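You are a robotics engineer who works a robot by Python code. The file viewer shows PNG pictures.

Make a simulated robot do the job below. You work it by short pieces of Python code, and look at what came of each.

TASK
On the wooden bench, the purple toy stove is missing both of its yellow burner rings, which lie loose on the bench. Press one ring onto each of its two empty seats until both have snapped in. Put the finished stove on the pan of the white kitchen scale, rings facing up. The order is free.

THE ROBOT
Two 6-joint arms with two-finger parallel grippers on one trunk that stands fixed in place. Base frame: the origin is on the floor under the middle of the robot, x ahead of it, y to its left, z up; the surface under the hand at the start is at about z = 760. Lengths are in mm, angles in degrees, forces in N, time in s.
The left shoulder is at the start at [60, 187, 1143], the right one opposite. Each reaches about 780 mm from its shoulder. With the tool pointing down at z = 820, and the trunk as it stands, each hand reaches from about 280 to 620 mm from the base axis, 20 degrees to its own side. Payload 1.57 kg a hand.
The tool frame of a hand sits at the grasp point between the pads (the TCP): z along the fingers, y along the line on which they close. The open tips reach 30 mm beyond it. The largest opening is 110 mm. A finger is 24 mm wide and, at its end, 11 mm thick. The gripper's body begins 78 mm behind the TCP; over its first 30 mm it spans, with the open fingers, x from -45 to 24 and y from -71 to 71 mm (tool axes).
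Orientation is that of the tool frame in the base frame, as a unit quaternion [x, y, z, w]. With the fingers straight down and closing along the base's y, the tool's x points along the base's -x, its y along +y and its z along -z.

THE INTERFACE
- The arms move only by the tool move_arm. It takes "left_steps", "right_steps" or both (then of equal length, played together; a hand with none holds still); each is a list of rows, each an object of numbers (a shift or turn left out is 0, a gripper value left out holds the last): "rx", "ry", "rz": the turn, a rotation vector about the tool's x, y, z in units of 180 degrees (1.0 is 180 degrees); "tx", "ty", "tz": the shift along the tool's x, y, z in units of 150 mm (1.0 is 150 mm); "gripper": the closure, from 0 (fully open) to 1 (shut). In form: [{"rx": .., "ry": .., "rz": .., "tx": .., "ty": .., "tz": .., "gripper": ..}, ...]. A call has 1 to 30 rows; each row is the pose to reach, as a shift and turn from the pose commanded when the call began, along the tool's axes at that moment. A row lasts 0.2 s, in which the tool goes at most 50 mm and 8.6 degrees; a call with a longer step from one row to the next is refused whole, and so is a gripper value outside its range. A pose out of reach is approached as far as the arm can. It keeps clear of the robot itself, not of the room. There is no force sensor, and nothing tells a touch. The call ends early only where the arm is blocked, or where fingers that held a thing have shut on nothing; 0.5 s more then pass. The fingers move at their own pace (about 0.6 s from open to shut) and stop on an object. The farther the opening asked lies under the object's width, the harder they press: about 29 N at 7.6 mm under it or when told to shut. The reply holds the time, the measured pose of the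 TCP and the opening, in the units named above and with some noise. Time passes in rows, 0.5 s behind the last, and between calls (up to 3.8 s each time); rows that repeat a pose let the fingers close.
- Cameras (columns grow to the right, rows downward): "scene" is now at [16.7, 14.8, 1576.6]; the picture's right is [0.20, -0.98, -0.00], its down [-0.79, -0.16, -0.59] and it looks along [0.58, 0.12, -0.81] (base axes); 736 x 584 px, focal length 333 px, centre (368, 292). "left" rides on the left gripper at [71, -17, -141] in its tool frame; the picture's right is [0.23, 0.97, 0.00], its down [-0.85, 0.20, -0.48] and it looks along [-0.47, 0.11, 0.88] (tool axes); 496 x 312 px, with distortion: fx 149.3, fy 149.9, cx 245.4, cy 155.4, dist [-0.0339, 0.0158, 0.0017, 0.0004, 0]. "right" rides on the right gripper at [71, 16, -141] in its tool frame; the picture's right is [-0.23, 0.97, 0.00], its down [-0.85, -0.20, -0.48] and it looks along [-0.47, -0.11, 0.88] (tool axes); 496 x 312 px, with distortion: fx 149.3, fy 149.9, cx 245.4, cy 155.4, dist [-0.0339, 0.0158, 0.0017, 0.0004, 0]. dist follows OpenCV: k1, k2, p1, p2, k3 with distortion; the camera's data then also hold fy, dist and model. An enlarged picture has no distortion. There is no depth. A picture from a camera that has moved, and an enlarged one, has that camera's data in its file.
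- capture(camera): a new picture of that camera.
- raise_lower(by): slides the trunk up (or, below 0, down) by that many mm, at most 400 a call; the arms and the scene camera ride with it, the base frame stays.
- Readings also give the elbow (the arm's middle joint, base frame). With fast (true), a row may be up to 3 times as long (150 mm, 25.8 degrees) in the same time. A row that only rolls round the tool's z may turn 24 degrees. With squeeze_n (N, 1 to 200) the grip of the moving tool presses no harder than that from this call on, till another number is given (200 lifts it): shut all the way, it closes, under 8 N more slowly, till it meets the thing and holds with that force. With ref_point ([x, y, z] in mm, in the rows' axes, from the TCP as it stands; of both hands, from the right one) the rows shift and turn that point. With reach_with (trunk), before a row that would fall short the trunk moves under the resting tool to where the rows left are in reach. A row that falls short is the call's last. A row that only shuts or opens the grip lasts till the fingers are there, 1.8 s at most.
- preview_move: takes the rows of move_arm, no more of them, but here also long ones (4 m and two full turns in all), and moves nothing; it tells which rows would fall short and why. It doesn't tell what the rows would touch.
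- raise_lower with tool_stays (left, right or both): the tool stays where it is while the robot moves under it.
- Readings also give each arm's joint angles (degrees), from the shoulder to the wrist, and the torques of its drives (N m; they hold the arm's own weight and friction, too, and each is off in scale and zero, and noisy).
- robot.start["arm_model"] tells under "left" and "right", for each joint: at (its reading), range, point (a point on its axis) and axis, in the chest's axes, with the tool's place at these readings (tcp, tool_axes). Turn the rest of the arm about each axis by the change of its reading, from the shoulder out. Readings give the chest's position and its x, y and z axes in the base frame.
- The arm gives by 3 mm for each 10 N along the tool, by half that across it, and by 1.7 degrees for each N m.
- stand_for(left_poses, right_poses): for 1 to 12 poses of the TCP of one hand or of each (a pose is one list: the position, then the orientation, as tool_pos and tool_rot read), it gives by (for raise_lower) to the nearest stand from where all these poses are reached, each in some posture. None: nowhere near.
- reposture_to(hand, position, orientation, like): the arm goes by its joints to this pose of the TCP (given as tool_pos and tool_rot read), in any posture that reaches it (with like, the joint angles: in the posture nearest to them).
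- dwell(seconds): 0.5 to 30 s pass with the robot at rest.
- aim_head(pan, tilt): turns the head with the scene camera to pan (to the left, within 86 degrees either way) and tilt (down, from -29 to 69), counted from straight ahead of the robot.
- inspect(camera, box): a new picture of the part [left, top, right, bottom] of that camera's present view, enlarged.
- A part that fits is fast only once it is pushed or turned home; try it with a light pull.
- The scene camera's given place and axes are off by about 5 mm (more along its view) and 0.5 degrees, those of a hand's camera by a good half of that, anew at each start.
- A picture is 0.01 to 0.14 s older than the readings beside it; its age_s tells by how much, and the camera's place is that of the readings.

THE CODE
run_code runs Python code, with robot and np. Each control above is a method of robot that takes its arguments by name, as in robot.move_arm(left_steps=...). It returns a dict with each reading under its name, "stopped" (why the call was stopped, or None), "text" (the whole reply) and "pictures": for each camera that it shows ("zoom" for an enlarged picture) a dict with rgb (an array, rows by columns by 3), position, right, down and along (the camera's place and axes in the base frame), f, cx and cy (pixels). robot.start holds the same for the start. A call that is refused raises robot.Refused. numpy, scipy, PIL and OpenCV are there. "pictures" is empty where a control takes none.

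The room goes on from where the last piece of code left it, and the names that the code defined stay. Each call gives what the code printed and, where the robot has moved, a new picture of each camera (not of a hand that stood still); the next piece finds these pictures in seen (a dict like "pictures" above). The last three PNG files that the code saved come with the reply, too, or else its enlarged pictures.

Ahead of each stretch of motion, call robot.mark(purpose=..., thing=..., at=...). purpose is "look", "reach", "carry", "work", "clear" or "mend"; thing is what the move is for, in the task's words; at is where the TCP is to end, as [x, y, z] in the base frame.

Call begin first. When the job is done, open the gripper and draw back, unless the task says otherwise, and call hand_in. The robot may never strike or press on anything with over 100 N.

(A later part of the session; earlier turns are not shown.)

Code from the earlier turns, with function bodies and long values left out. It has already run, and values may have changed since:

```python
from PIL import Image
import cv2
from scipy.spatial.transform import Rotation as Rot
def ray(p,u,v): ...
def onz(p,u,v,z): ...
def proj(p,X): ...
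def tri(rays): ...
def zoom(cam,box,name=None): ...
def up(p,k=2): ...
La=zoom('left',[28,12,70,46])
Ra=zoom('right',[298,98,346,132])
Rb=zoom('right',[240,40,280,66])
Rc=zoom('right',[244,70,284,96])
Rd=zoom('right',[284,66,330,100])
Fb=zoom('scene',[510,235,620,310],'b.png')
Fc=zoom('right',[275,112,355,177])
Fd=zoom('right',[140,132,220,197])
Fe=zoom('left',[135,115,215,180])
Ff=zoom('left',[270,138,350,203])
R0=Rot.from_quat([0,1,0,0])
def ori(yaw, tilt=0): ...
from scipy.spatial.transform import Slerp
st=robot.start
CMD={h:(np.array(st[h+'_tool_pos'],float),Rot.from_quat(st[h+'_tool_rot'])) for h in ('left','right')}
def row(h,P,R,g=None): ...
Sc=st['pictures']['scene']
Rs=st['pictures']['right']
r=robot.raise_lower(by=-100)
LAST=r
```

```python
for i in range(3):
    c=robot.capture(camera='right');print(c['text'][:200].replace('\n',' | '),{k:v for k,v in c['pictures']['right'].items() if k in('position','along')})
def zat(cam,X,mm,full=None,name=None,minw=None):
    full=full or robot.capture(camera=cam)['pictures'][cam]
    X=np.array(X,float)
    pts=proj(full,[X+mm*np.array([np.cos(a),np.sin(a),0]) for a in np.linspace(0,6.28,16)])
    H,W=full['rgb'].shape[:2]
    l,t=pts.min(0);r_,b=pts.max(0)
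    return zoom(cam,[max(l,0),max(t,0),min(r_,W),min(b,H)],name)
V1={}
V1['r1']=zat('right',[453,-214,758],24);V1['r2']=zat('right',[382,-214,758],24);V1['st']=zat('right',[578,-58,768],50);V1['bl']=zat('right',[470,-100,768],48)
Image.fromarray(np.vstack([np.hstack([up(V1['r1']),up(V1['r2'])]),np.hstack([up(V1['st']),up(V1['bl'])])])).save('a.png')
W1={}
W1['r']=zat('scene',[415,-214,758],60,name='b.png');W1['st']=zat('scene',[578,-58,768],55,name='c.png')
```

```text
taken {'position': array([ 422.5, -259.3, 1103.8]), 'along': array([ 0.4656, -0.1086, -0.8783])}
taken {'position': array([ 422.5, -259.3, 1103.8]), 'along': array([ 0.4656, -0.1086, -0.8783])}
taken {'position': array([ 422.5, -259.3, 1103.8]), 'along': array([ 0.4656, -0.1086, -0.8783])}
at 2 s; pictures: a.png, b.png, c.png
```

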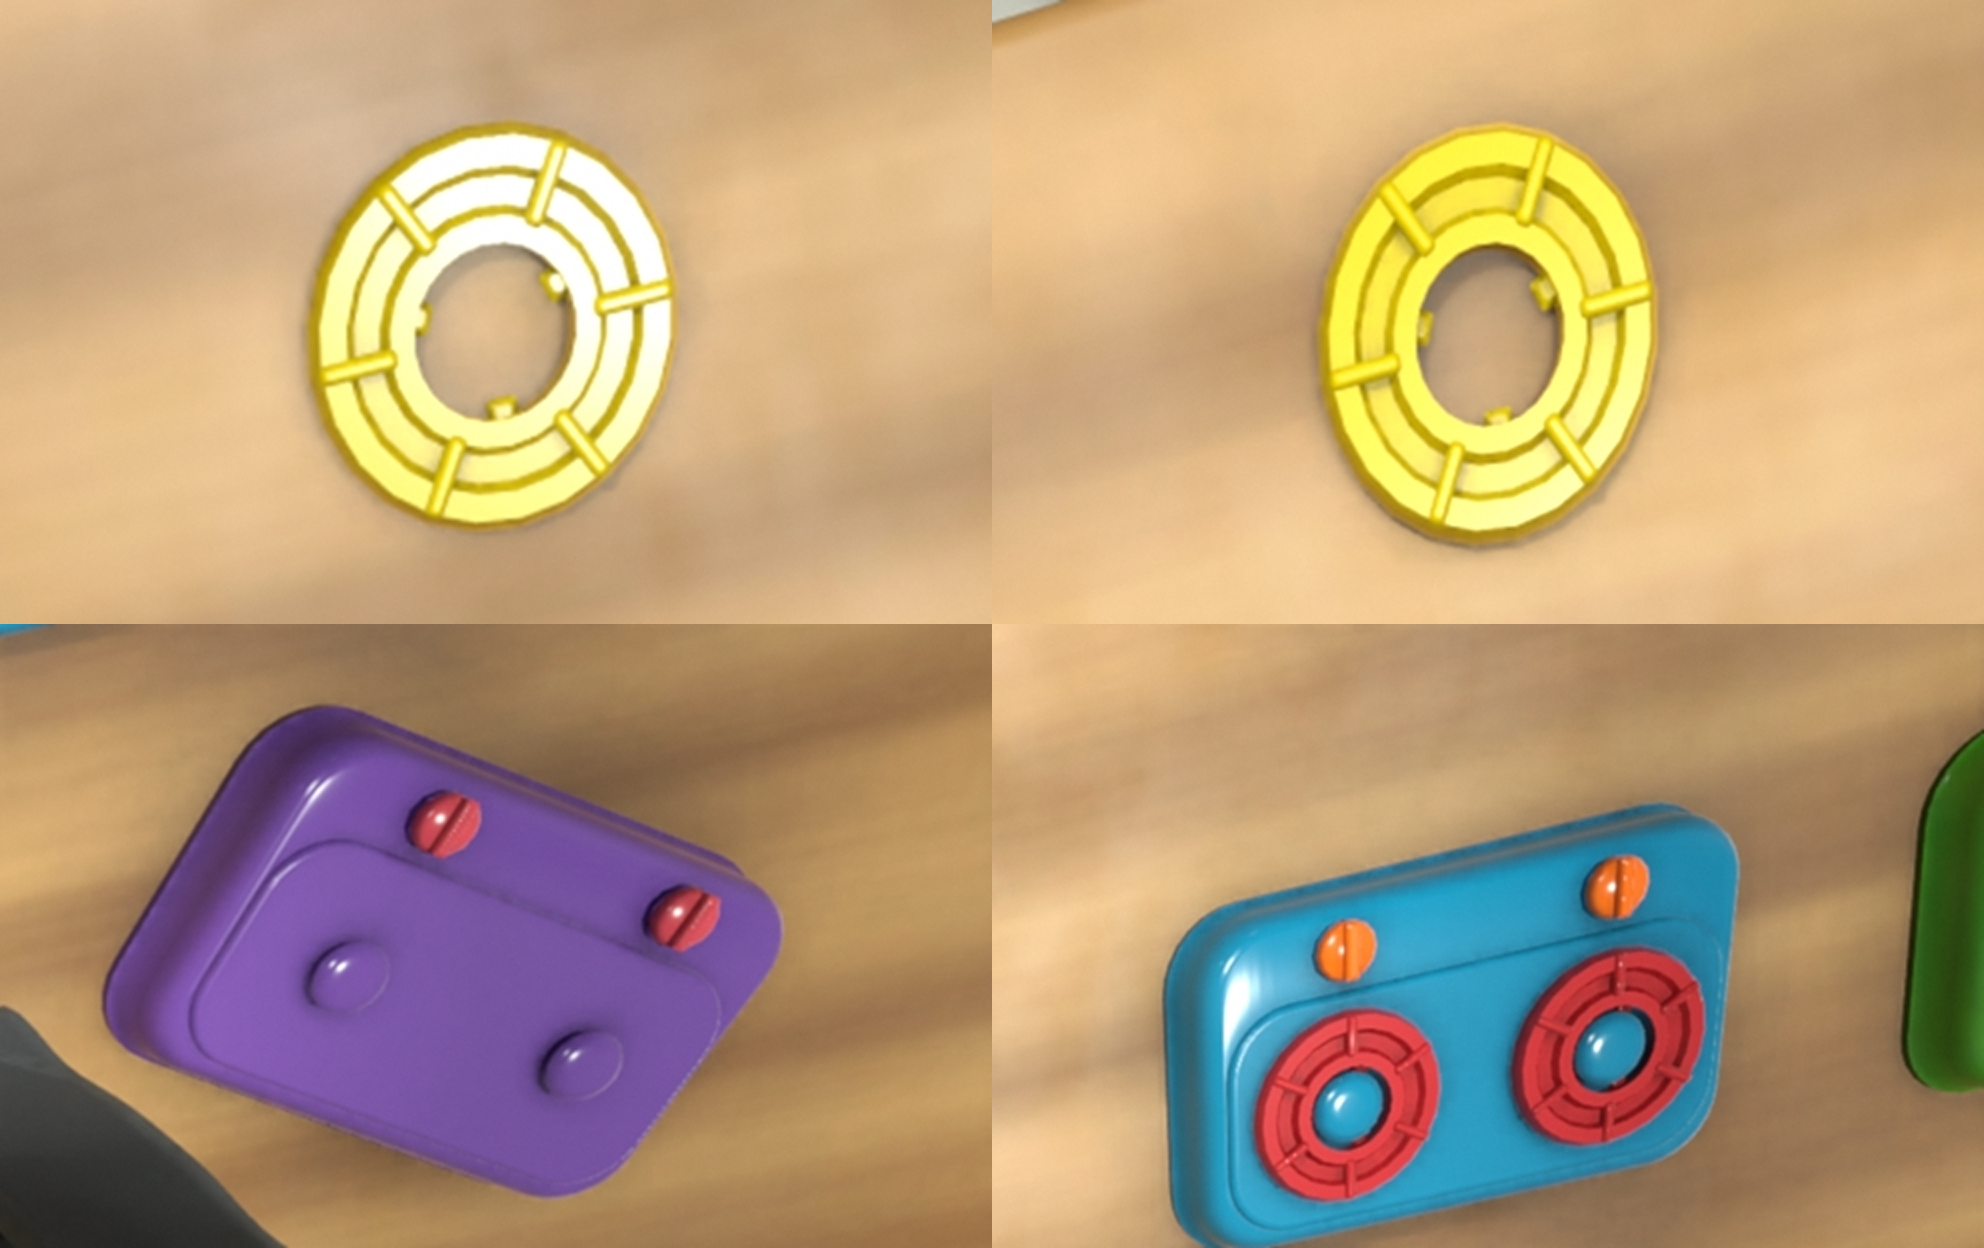

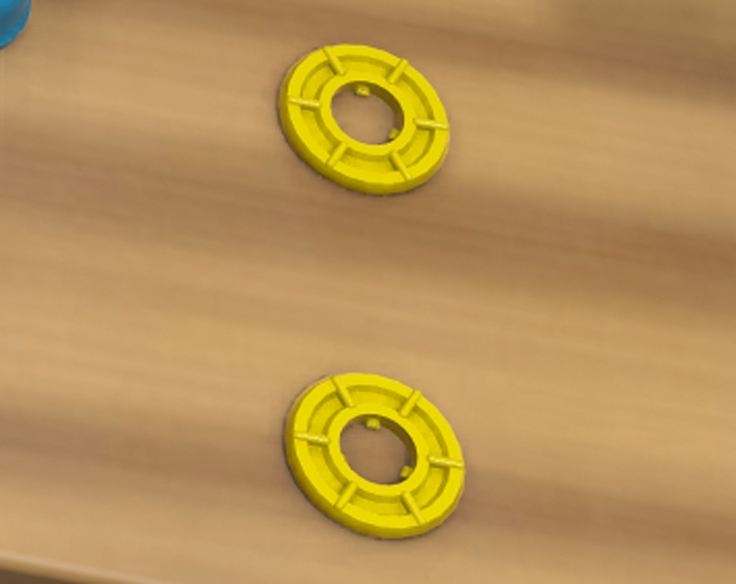

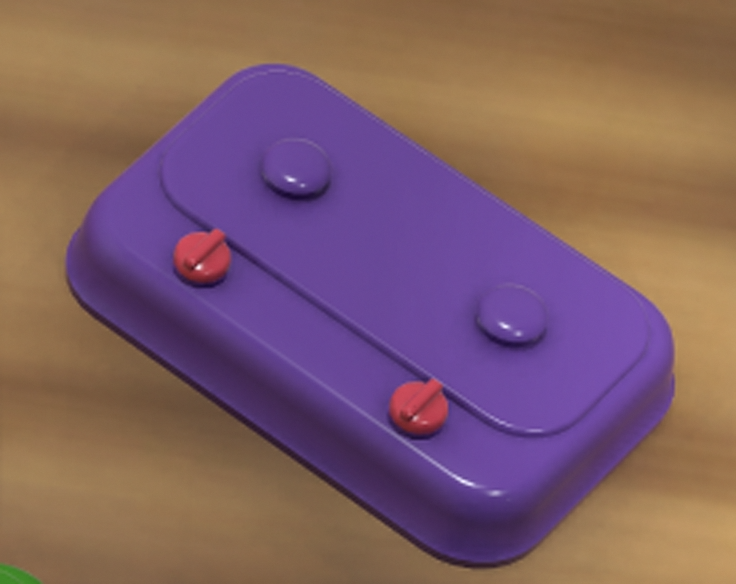

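```python
from scipy.optimize import least_squares
def q(u,v,ox=0,oy=0,k=2): return ((u-ox+0.5)/k-0.5,(v-oy+0.5)/k-0.5)
def circ(C,r,n=72,R=None):
    a=np.linspace(0,2*np.pi,n,endpoint=False);P=np.stack([r*np.cos(a),r*np.sin(a),0*a],1)
    if R is not None:P=R.apply(P)
    return np.array(C)+P
def draw(p,polys,k=2,img=None):
    im=up(p,k).copy() if img is None else img
    cols=[(255,0,0),(0,0,255),(0,200,0),(255,0,255),(0,255,255),(255,255,255)]
    for i,P in enumerate(polys):
        uv=(proj(p,P)+0.5)*k-0.5
        for u,v in uv:
            if abs(u)<1e4 and abs(v)<1e4: cv2.circle(im,(int(round(u*8)),int(round(v*8))),10,cols[i%6],-1,cv2.LINE_AA,3)
    return im
for z in (755,758,761):
    print(z,onz(V1['r1'],*q(494,333),z),onz(Rc,*q(497,929,0,624),z),onz(V1['r2'],*q(1490,337,992),z),onz(Rb,*q(1466,303,992),z))
C=onz(La,*q(473,325),758);print(C)
i1=draw(La,[circ(C,6.8),circ(C-[0,0,4],6.8),circ(C,15),circ(C-[0,0,4],15.8)])
C=onz(V1['r2'],*q(1490,337,992),758)
i2=draw(V1['r2'],[circ(C,6.8),circ(C-[0,0,4],6.8),circ(C,15),circ(C-[0,0,4],15.8)])
P0=np.array(st['right_tool_pos']);Rr=Rot.from_quat(st['right_tool_rot'])
def tips(P,R,w,z=30):
    xs=np.linspace(-12,12,13)
    return [P+R.apply(np.stack([xs,0*xs+s*w/2,0*xs+z],1)) for s in (-1,1)]
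i3=draw(Fd,tips(P0,Rr,110));i4=draw(Fc,tips(P0,Rr,110))
print(Rr.inv().apply(Rs['position']-P0))
Image.fromarray(np.vstack([np.hstack([i1,i2]),np.hstack([i3,i4])])).save('a.png')
```

```text
755 [ 453.488042   -213.95276304  755.        ] [ 453.3832663  -212.80562173  755.        ] [ 382.56463626 -214.14279649  755.        ] [ 382.71567203 -213.14762559  755.        ]
758 [ 453.22151641 -214.34279088  758.        ] [ 453.18378025 -213.10833023  758.        ] [ 382.90811703 -214.53118987  758.        ] [ 382.98951214 -213.44804337  758.        ]
761 [ 452.95499082 -214.73281872  761.        ] [ 452.98429421 -213.41103872  761.        ] [ 383.25159779 -214.91958325  761.        ] [ 383.26335224 -213.74846114  761.        ]
[ 384.61036011 -217.15594674  758.        ]
[  70.88062844   15.18062844 -140.22843874]
at 2 s; pictures: a.png
```

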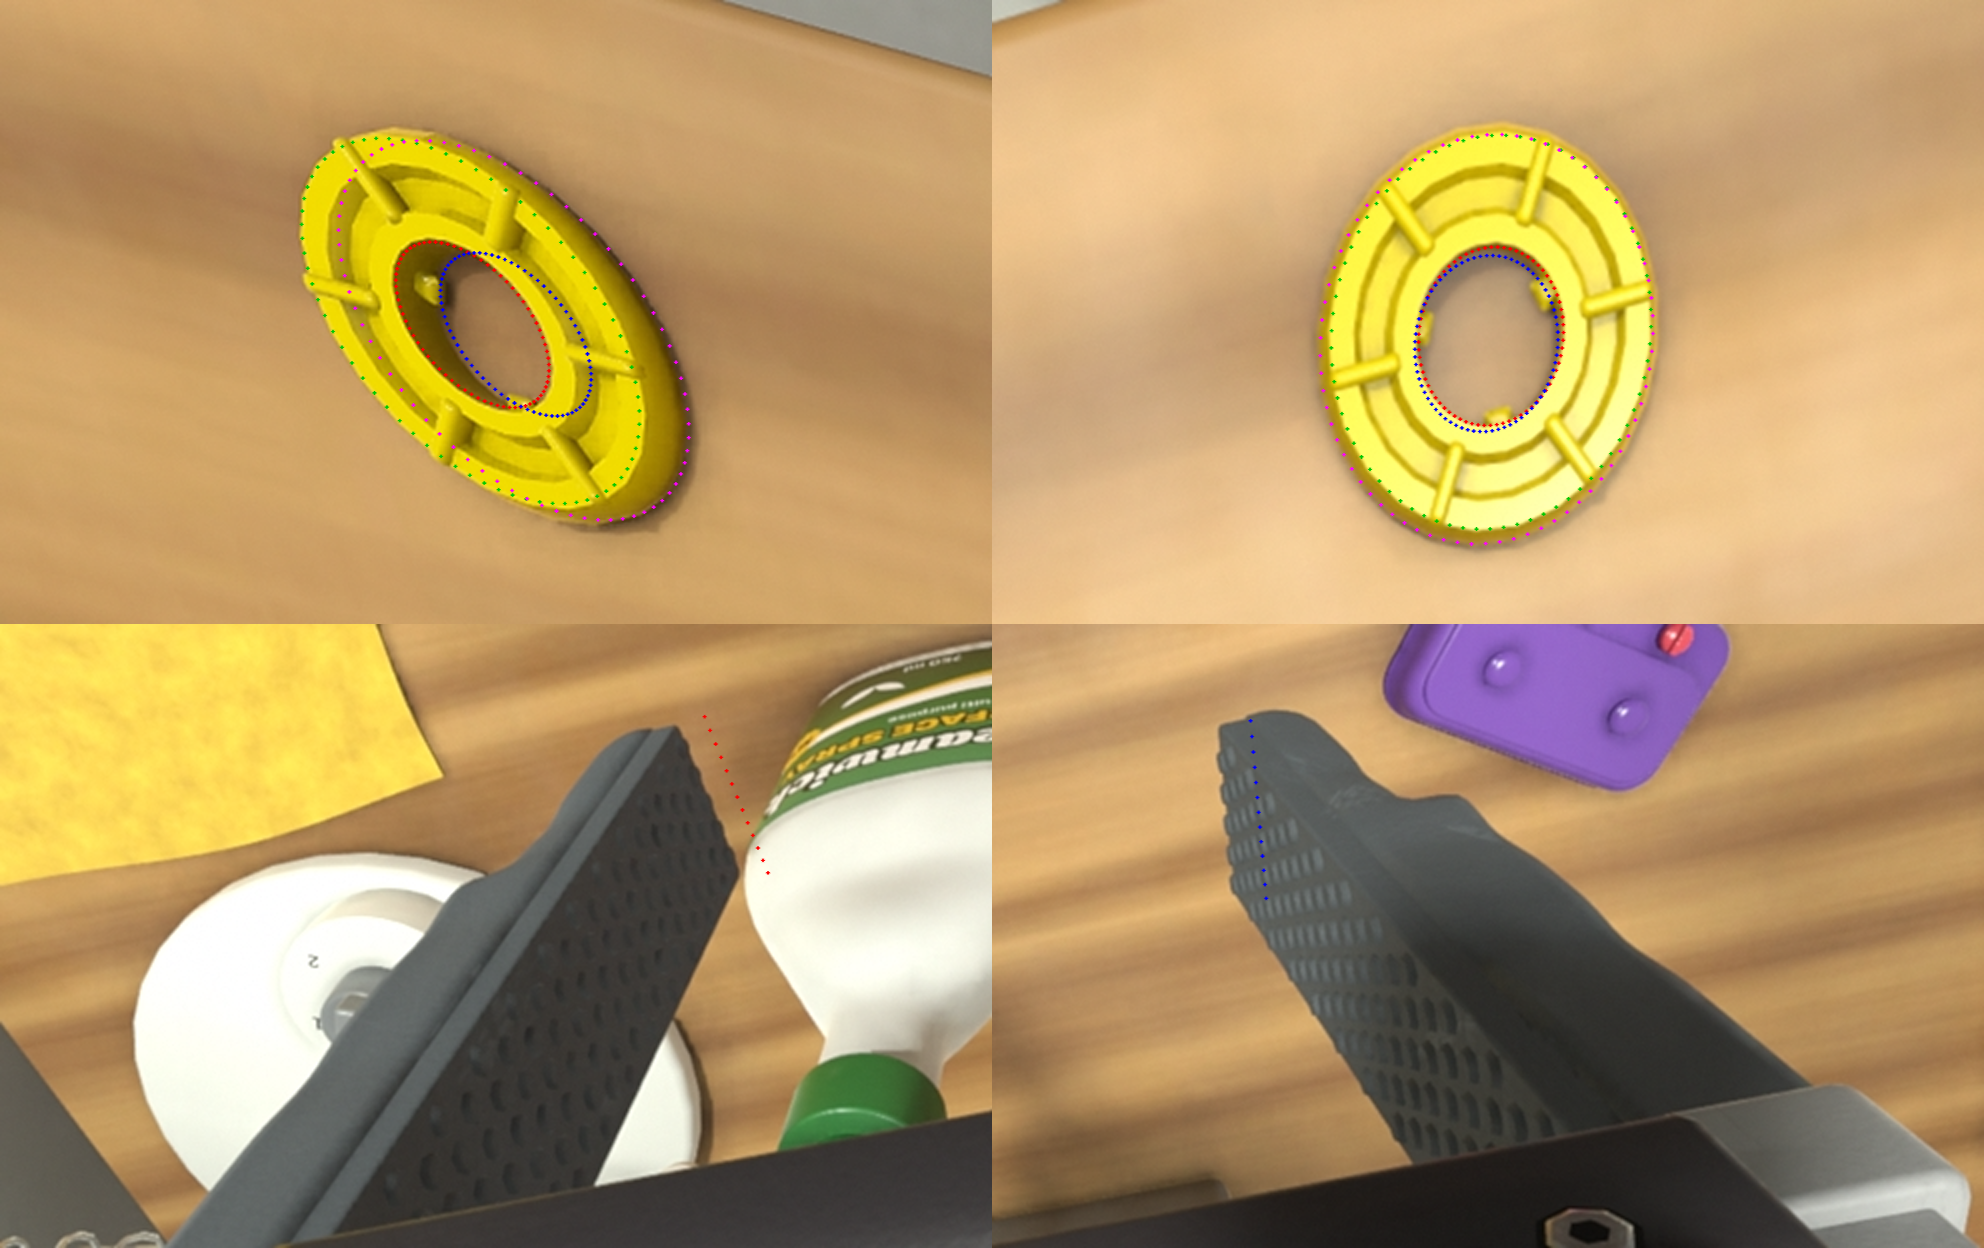

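```python
from scipy.special import comb
CMD['right']=(np.array([493.9,-273.2,962.7]),R0);CMD['left']=(np.array([440.2,170.0,873.0]),R0)
GR={'left':0.,'right':0.}
def gw(w): return 1-w/110
def bez(pts,n=200):
    pts=np.array(pts,float);m=len(pts)-1;t=np.linspace(0,1,n)[:,None]
    return sum(comb(m,i)*t**i*(1-t)**(m-i)*pts[i] for i in range(m+1))
def plan(h,ctrl,R=None,g=None,n=None,vmax=38,gspan=(0,0.8),rspan=(0,1),start=None):
    P0,Ra_=start[:2] if start else CMD[h];g0=start[2] if start else GR[h]
    R=Ra_ if R is None else R
    B=bez([P0]+list(ctrl));s=np.r_[0,np.cumsum(np.linalg.norm(np.diff(B,axis=0),axis=1))]
    ang=np.degrees((Ra_.inv()*R).magnitude())
    if n is None:n=int(max(2,np.ceil(1.5*s[-1]/vmax),np.ceil(1.5*ang/7/(rspan[1]-rspan[0]))))
    sl=Slerp([0,1],Rot.concatenate([Ra_,R]));out=[]
    for i in range(1,n+1):
        t=i/n;u=3*t*t-2*t**3
        P=np.array([np.interp(u*s[-1],s,B[:,k]) for k in range(3)]) if s[-1]>1e-6 else P0
        gg=g0 if g is None else g0+(g-g0)*np.clip((t-gspan[0])/(gspan[1]-gspan[0]),0,1)
        out.append((P,sl(np.clip((u-rspan[0])/(rspan[1]-rspan[0]),0,1)),gg))
    return out
LOG=[]
def go(right=None,left=None,**kw):
    global LAST
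    a={}
    for h,pl in (('right',right),('left',left)):
        if pl: a[h+'_steps']=[row(h,*x) for x in pl]
    r=robot.move_arm(**a,**kw);LAST=r
    for h,pl in (('right',right),('left',left)):
        if pl:
            CMD[h]=(np.array(pl[-1][0]),pl[-1][1]);GR[h]=pl[-1][2]
            print(h,'t',r['time_s'],'cmd',CMD[h][0].round(1),'meas',r[h+'_tool_pos'],'diff',(np.array(r[h+'_tool_pos'])-CMD[h][0]).round(1),'rot err',np.degrees((Rot.from_quat(r[h+'_tool_rot'])*CMD[h][1].inv()).as_rotvec()).round(2),'w',r[h+'_gripper_width'])
            print('  q',r[h+'_joint angles'],'tau',r[h+'_joint torques'],'chest',r['chest position'])
    if r['stopped']: print('STOPPED',r['stopped'],r['text'])
    LOG.append(({h:CMD[h] for h in CMD},{k:v for k,v in r.items() if k!='pictures'}))
    return r
robot.mark(purpose='reach',thing='first yellow burner ring',at=[453,-211,786])
r=go(right=plan('right',[[462,-225,900],[453.2,-211,860],[453.2,-211,808]],ori(0,0),gw(46)))
print(r['text'][:100],list(r['pictures']))
V2={}
f=robot.capture(camera='right')['pictures']['right'];V2['full']=f
V2['r1']=zat('right',[453,-214,758],24,f);V2['r2']=zat('right',[382,-214,758],24,f);V2['tips']=zat('right',[453,-214,778],32,f);V2['bl']=zat('right',[478,-110,768],48,f)
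Image.fromarray(np.vstack([np.hstack([up(V2['r1']),up(V2['r2'])]),np.hstack([up(V2['tips']),up(V2['bl'])])])).save('a.png')
print(f['position'])
```

```text
right t 4.1 cmd [ 453.2 -211.   808. ] meas [450.9, -215.6, 810.9] diff [-2.3 -4.6  2.9] rot err [-0.34  0.23  0.  ] w 45.7
  q [3.9, 41.2, 0.0, 101.8, -0.3, 37.1, -3.6] tau [1.07, -11.73, -0.71, -3.03, 0.15, 0.21, 0.2] chest [1.4, 0.3, 1041.3]
time_s: 4.1
left_tool_pos: [439.6, 169.2, 872.4]
left_tool_rot: [0.001, 1.0, 0.001, -0.001]
left_gri []
[ 379.5 -198.2  952.8]
at 4 s; pictures: scene, right, a.png
```

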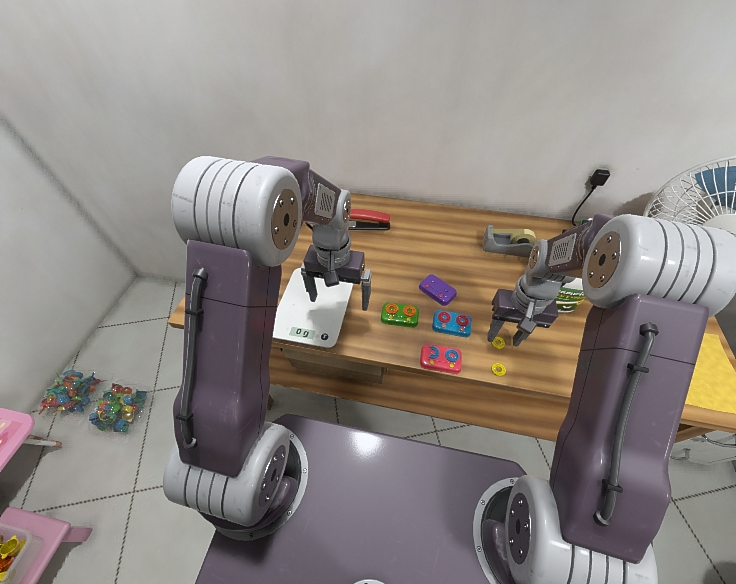

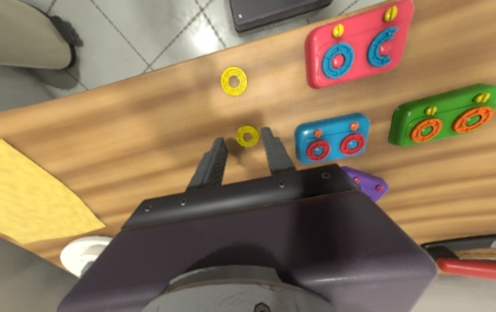

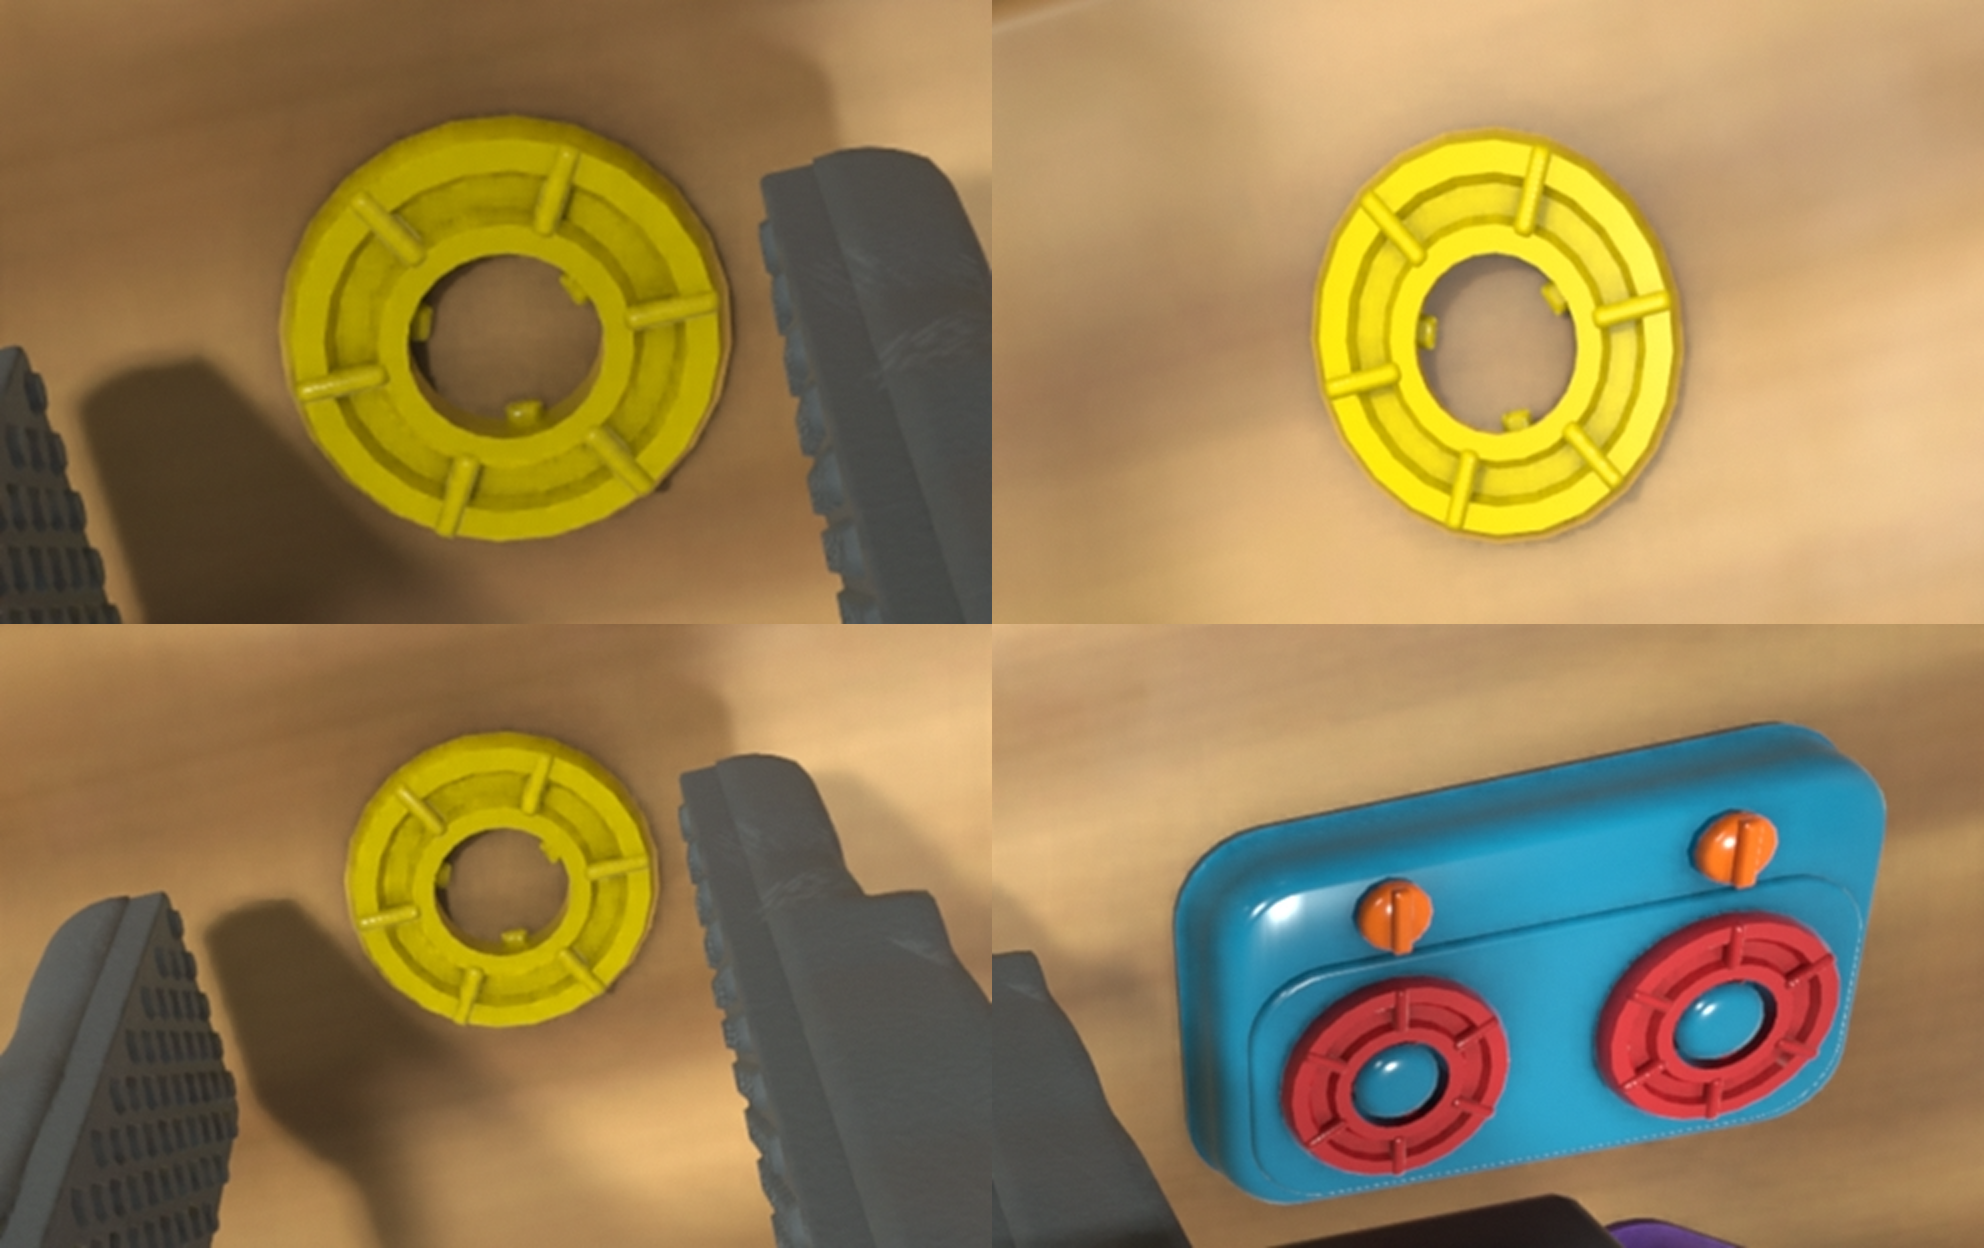

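```python
print(seen['right']['position'],robot.capture(camera='right')['pictures']['right']['position'])
def Rcam(p): return Rot.from_matrix(np.stack([p['right'],p['down'],p['along']],1))
def nxy(p,u,v): return np.array([(u-p['cx'])/p['f'],(v-p['cy'])/p['f']])
# nominal mount from readings
RTC=Rot.concatenate([Rot.from_quat(st['right_tool_rot']).inv()*Rcam(Rs),Rot.from_quat(LAST['right_tool_rot']).inv()*Rcam(V2['full'])]).mean()
print(RTC.as_matrix().T.round(4))
CT=np.array([71,16,-141.])
def toolpose(p,tcp=None):
    R=Rcam(p)*RTC.inv();P=p['position']-R.apply(CT)
    if tcp is not None:P=(P+np.array(tcp))/2
    return P,R
views=[toolpose(Rs,st['right_tool_pos']),toolpose(V1['r1'],[493.5,-273.3,963.2]),toolpose(V2['full'],LAST['right_tool_pos'])]
print([v[0] for v in views])
obs=[(0,'r1',nxy(Rc,*q(497,929,0,624))),(0,'r2',nxy(Rb,*q(1466,302,992))),(0,'b1',nxy(Rd,*q(1356,1041,992,624))),(0,'b2',nxy(Rd,*q(1661,970,992,624))),
(1,'r1',nxy(V1['r1'],*q(495,333))),(1,'r2',nxy(V1['r2'],*q(1491,335,992))),(1,'b1',nxy(V1['bl'],*q(1352,1107,992,624))),(1,'b2',nxy(V1['bl'],*q(1613,1048,992,624))),
(2,'r1',nxy(V2['r1'],*q(506,346))),(2,'r2',nxy(V2['r2'],*q(1496,344,992))),(2,'b1',nxy(V2['bl'],*q(1400,1083,992,624))),(2,'b2',nxy(V2['bl'],*q(1725,1024,992,624))),
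(0,'s2',nxy(Ra,*q(398,339))),(0,'s1',nxy(Ra,*q(636,428))),(1,'s2',nxy(V1['st'],*q(349,976,0,624))),(1,'s1',nxy(V1['st'],*q(582,1065,0,624)))]
fobs=[((1,-1,110),nxy(Fd,*q(675,102))),((-1,-1,110),nxy(Fd,*q(738,252))),((1,1,110),nxy(Fc,*q(1220,101,992))),((-1,1,110),nxy(Fc,*q(1234,268,992))),
((1,-1,46),nxy(V2['tips'],*q(164,892,0,624))),((-1,-1,46),nxy(V2['tips'],*q(237,1132,0,624))),((1,1,46),nxy(V2['tips'],*q(681,773,0,624)))]
def bundle(views,obs,fobs,verbose=True):
    names=sorted({o[1] for o in obs});nv=len(views)
    X0=[]
    for n in names:
        rs=[]
        for v,m,xy in obs:
            if m==n:
                P,R=views[v];d=(R*RTC).apply([*xy,1]);o=P+R.apply(CT);rs.append(o+d*(765-o[2])/d[2])
        X0.append(np.mean(rs,0))
    def res(x):
        dc=x[:3];dr=x[3:6];hw,dy,dz=x[6:9];vp=x[9:9+6*nv].reshape(-1,6);X=x[9+6*nv:].reshape(-1,3)
        Rc_=RTC*Rot.from_rotvec(dr);c=CT+dc;out=[dc/3,dr/0.005,[(hw-11.5)/1,dy/0.5,dz/0.3],(vp[:,:3]/0.4).ravel(),(vp[:,3:]/0.0005).ravel()]
        for v,m,xy in obs:
            P,R=views[v];R=Rot.from_rotvec(vp[v,3:])*R;Y=Rc_.inv().apply(R.inv().apply(X[names.index(m)]-P-vp[v,:3])-c);out.append((Y[:2]/Y[2]-xy)/0.0005)
        for (sx,sy,w),xy in fobs:
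            Y=Rc_.inv().apply(np.array([sx*hw,sy*(w/2+dy),30+dz])-c);out.append((Y[:2]/Y[2]-xy)/0.0012)
        return np.concatenate(out)
    x0=np.r_[np.zeros(6),11.5,0,0,np.zeros(6*nv),np.ravel(X0)]
    s=least_squares(res,x0,x_scale='jac');sd=np.sqrt(np.diag(np.linalg.inv(s.jac.T@s.jac)));x=s.x
    X=x[9+6*nv:].reshape(-1,3)
    if verbose:
        print('cost',2*s.cost,len(s.fun)-len(x),'dc',x[:3].round(2),sd[:3].round(2),'dr',np.degrees(x[3:6]).round(2),np.degrees(sd[3:6]).round(2),'f',x[6:9].round(2))
        for n,a,b in zip(names,X,sd[9+6*nv:].reshape(-1,3)):print(n,a.round(2),b.round(2))
        print('views',[(v[0]+d[:3]).round(2) for v,d in zip(views,x[9:9+6*nv].reshape(-1,6))])
    return CT+x[:3],RTC*Rot.from_rotvec(x[3:6]),dict(zip(names,X))
CC,RC,PTS=bundle(views,obs,fobs)
W2=zat('scene',[453,-214,768],50,name='a.png')
```

```text
[ 379.5 -198.2  952.8] [ 379.5 -198.2  952.8]
[[-2.264e-01  9.740e-01 -9.000e-04]
 [-8.551e-01 -1.992e-01 -4.788e-01]
 [-4.665e-01 -1.076e-01  8.779e-01]]
[array([ 494.30387624, -273.48868477, 1062.15607684]), array([ 493.42601976, -274.37915604,  962.97181867]), array([ 450.3727392 , -215.14374042,  811.21417933])]
cost 65.56614367392844 28 dc [-0.1   3.42 -0.97] [0.51 0.47 0.87] dr [ 0.07 -0.24  0.36] [0.12 0.14 0.09] f [1.186e+01 7.900e-01 1.000e-02]
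b1 [ 487.44 -122.81  779.09] [0.61 0.49 1.25]
b2 [488.21 -79.32 779.5 ] [0.64 0.58 1.27]
r1 [ 452.83 -210.31  762.4 ] [0.55 0.39 1.28]
r2 [ 383.08 -210.1   762.99] [0.52 0.39 1.43]
s1 [596.91 -42.31 776.41] [1.2  1.32 2.36]
s2 [572.25 -80.27 778.56] [1.11 1.18 2.46]
views [array([ 494.38, -273.89, 1062.16]), array([ 493.24, -274.21,  962.9 ]), array([ 450.48, -214.9 ,  811.28])]
at 4 s; pictures: a.png
```

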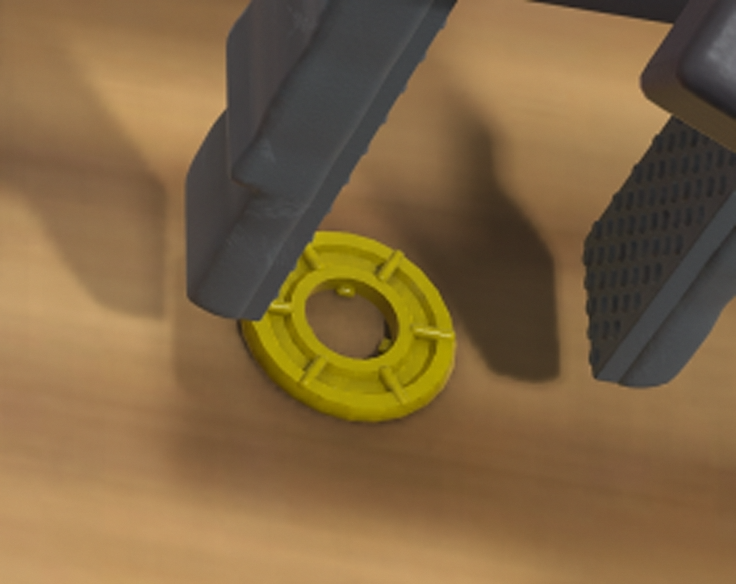

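```python
P,R=views[2]
offs=[]
for (sx,sy),uv in (((1,1),(262,320)),((1,-1),(594,378)),((-1,-1),(585,243))):
    X=P+R.apply([sx*11.8,sy*23.7,30]);offs.append(np.array(uv)-proj(W2,X)[0])
print(offs);off=np.mean(offs,0)
def hray(view,p,u,v):
    P,R=view;d=(R*RC).apply([*nxy(p,u,v),1]);return P+R.apply(CC),d/np.linalg.norm(d)
print(tri([ray(W2,*(np.array([352,318])-off)),hray(views[2],V2['r1'],*q(506,346))]))
print(W2['position'],W1['r']['position'],W2['f'])
pv=robot.preview_move(right_steps=[dict(tz=0.1)]);print({k:v for k,v in pv.items() if k!='pictures'})
```

```text
[array([21.8430867 , 29.88418667]), array([24.05029896, 30.56416519]), array([23.01127505, 33.64003976])]
(array([ 452.6490705 , -210.34524362,  762.98012275]), [np.float64(0.2044656885886428), np.float64(0.2044656885886503)])
[  16.5   15.1 1476.4] [  16.2   14.9 1476.4] 5256.2
{'stopped': None, 'text': 'every row is in reach', 'every row is in reach': ''}
at 4 s; pictures: scene
```

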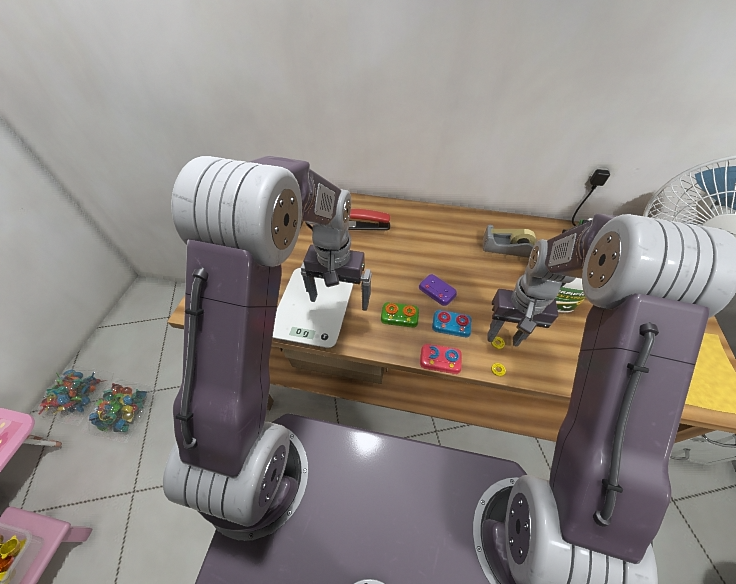

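```python
r=go(right=plan('right',[[454,-208.5,800],[454,-208.5,789]],n=4))
def cap(h='right'):
    f=robot.capture(camera=h)['pictures'][h]
    return f,toolpose(f,LAST[h+'_tool_pos'])
def cal(p,view):
    P,R=view;M=(R*RC).as_matrix();d=dict(p);d.update(position=P+R.apply(CC),right=M[:,0],down=M[:,1],along=M[:,2]);return d
def ringm(C,R=None):
    dz=np.array([0,0,4.]) if R is None else R.apply([0,0,4.])
    return [circ(C,6.75,R=R),circ(C,14.95,R=R),circ(np.array(C)-dz,15.85,R=R)]
f,v3=cap();print(v3[0])
RING1=np.array([452.7,-210.3,762.8])
V3={'r1':zat('right',RING1,28,cal(f,v3)),'r2':zat('right',PTS['r2'],24,cal(f,v3))}
Image.fromarray(np.hstack([draw(cal(V3['r1'],v3),ringm(RING1)+tips(*v3,47.4)),draw(cal(V3['r2'],v3),ringm(PTS['r2']))])).save('a.png')
W3=zat('scene',[453,-214,763],50,name='b.png')
```

```text
right t 5.2 cmd [ 454.  -208.5  789. ] meas [453.2, -208.9, 792.8] diff [-0.8 -0.4  3.8] rot err [-0.34  0.23  0.  ] w 45.7
  q [3.1, 44.2, 0.0, 101.3, -0.3, 34.7, -2.8] tau [1.57, -11.74, -0.68, -2.6, 0.2, 0.06, 0.14] chest [1.5, 0.3, 1041.3]
[ 453.09774223 -209.37874412  792.71155414]
at 5 s; pictures: scene, right, a.png, b.png
```

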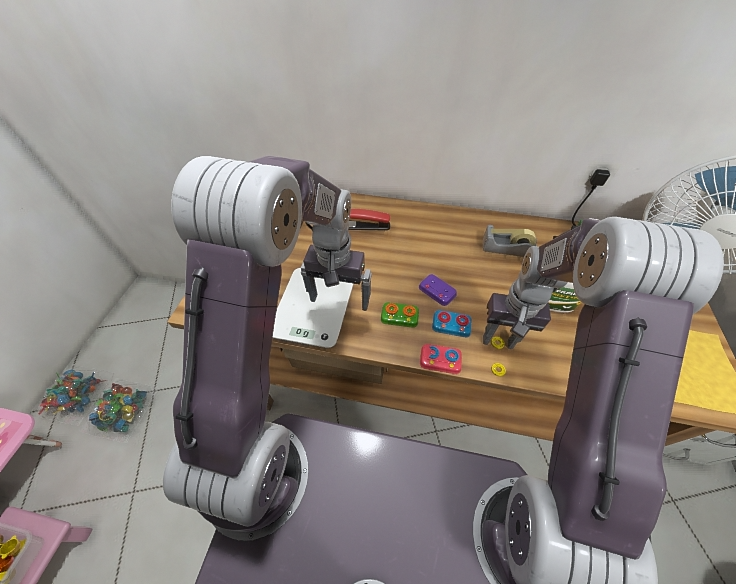

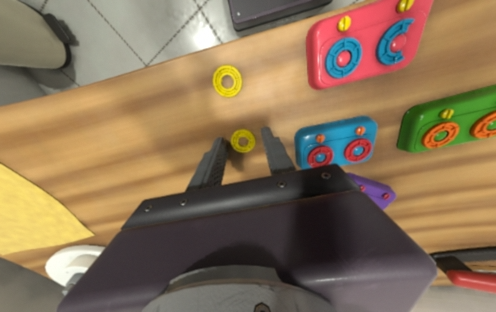

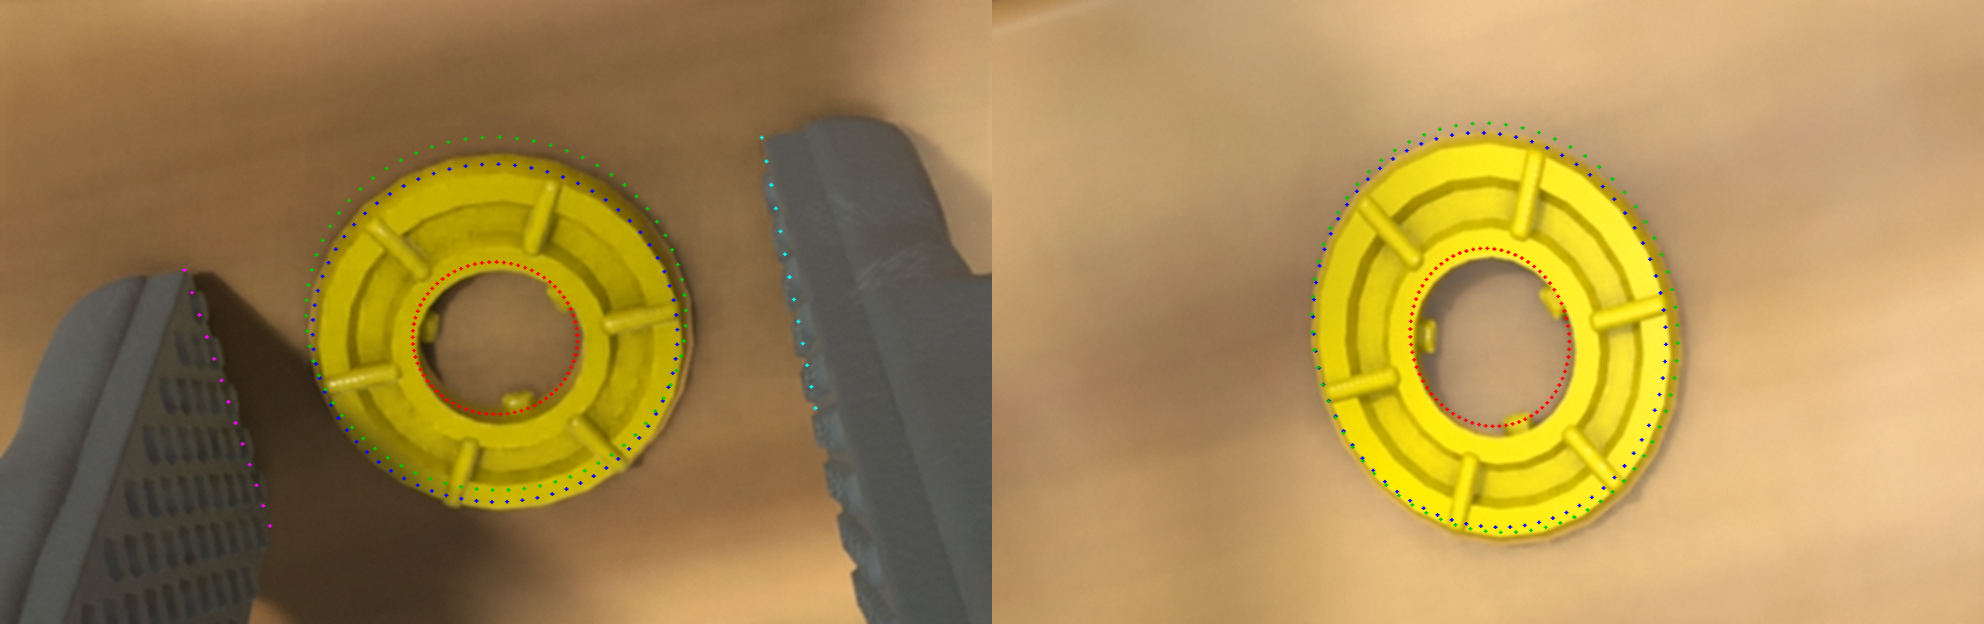

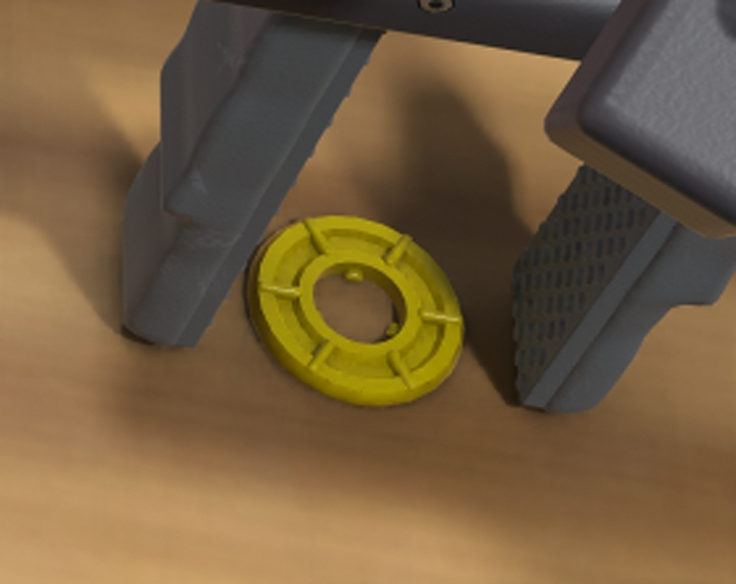

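```python
def sceneoff(W,view,w,corners):
    P,R=view;offs=[np.array(uv)-proj(W,P+R.apply([sx*11.8,sy*(w/2+0.8),30]))[0] for (sx,sy),uv in corners]
    print('offs',np.round(offs,1).tolist());return np.mean(offs,0)
off=sceneoff(W3,v3,45.8,(((1,1),(195,345)),((1,-1),(521,403)),((-1,-1),(513,268))))
X,e=tri([ray(W3,*(np.array([358,302])-off)),hray(v3,V3['r1'],*q(503,346))]);print(X,e,'in tool',v3[1].inv().apply(X-v3[0]))
Wc=dict(W3);Wc['cx']+=off[0];Wc['cy']+=off[1]
m=[circ(X,6.75),circ(X,14.95),circ(X-[0,0,3],15.85),circ(X-[0,0,4],6.75)]
Image.fromarray(draw(Wc,m+tips(*v3,47.4))).save('a.png')
Image.fromarray(draw(cal(V3['r1'],v3),m,3)).save('b.png')
```

```text
offs [[21.4, 34.2], [25.2, 36.2], [23.6, 37.1]]
[ 453.19330347 -209.62362893  763.60875842] [np.float64(0.08079119692297938), np.float64(0.08079119692306981)] in tool [-0.20138635 -0.10132104 29.10310974]
at 5 s; pictures: a.png, b.png
```

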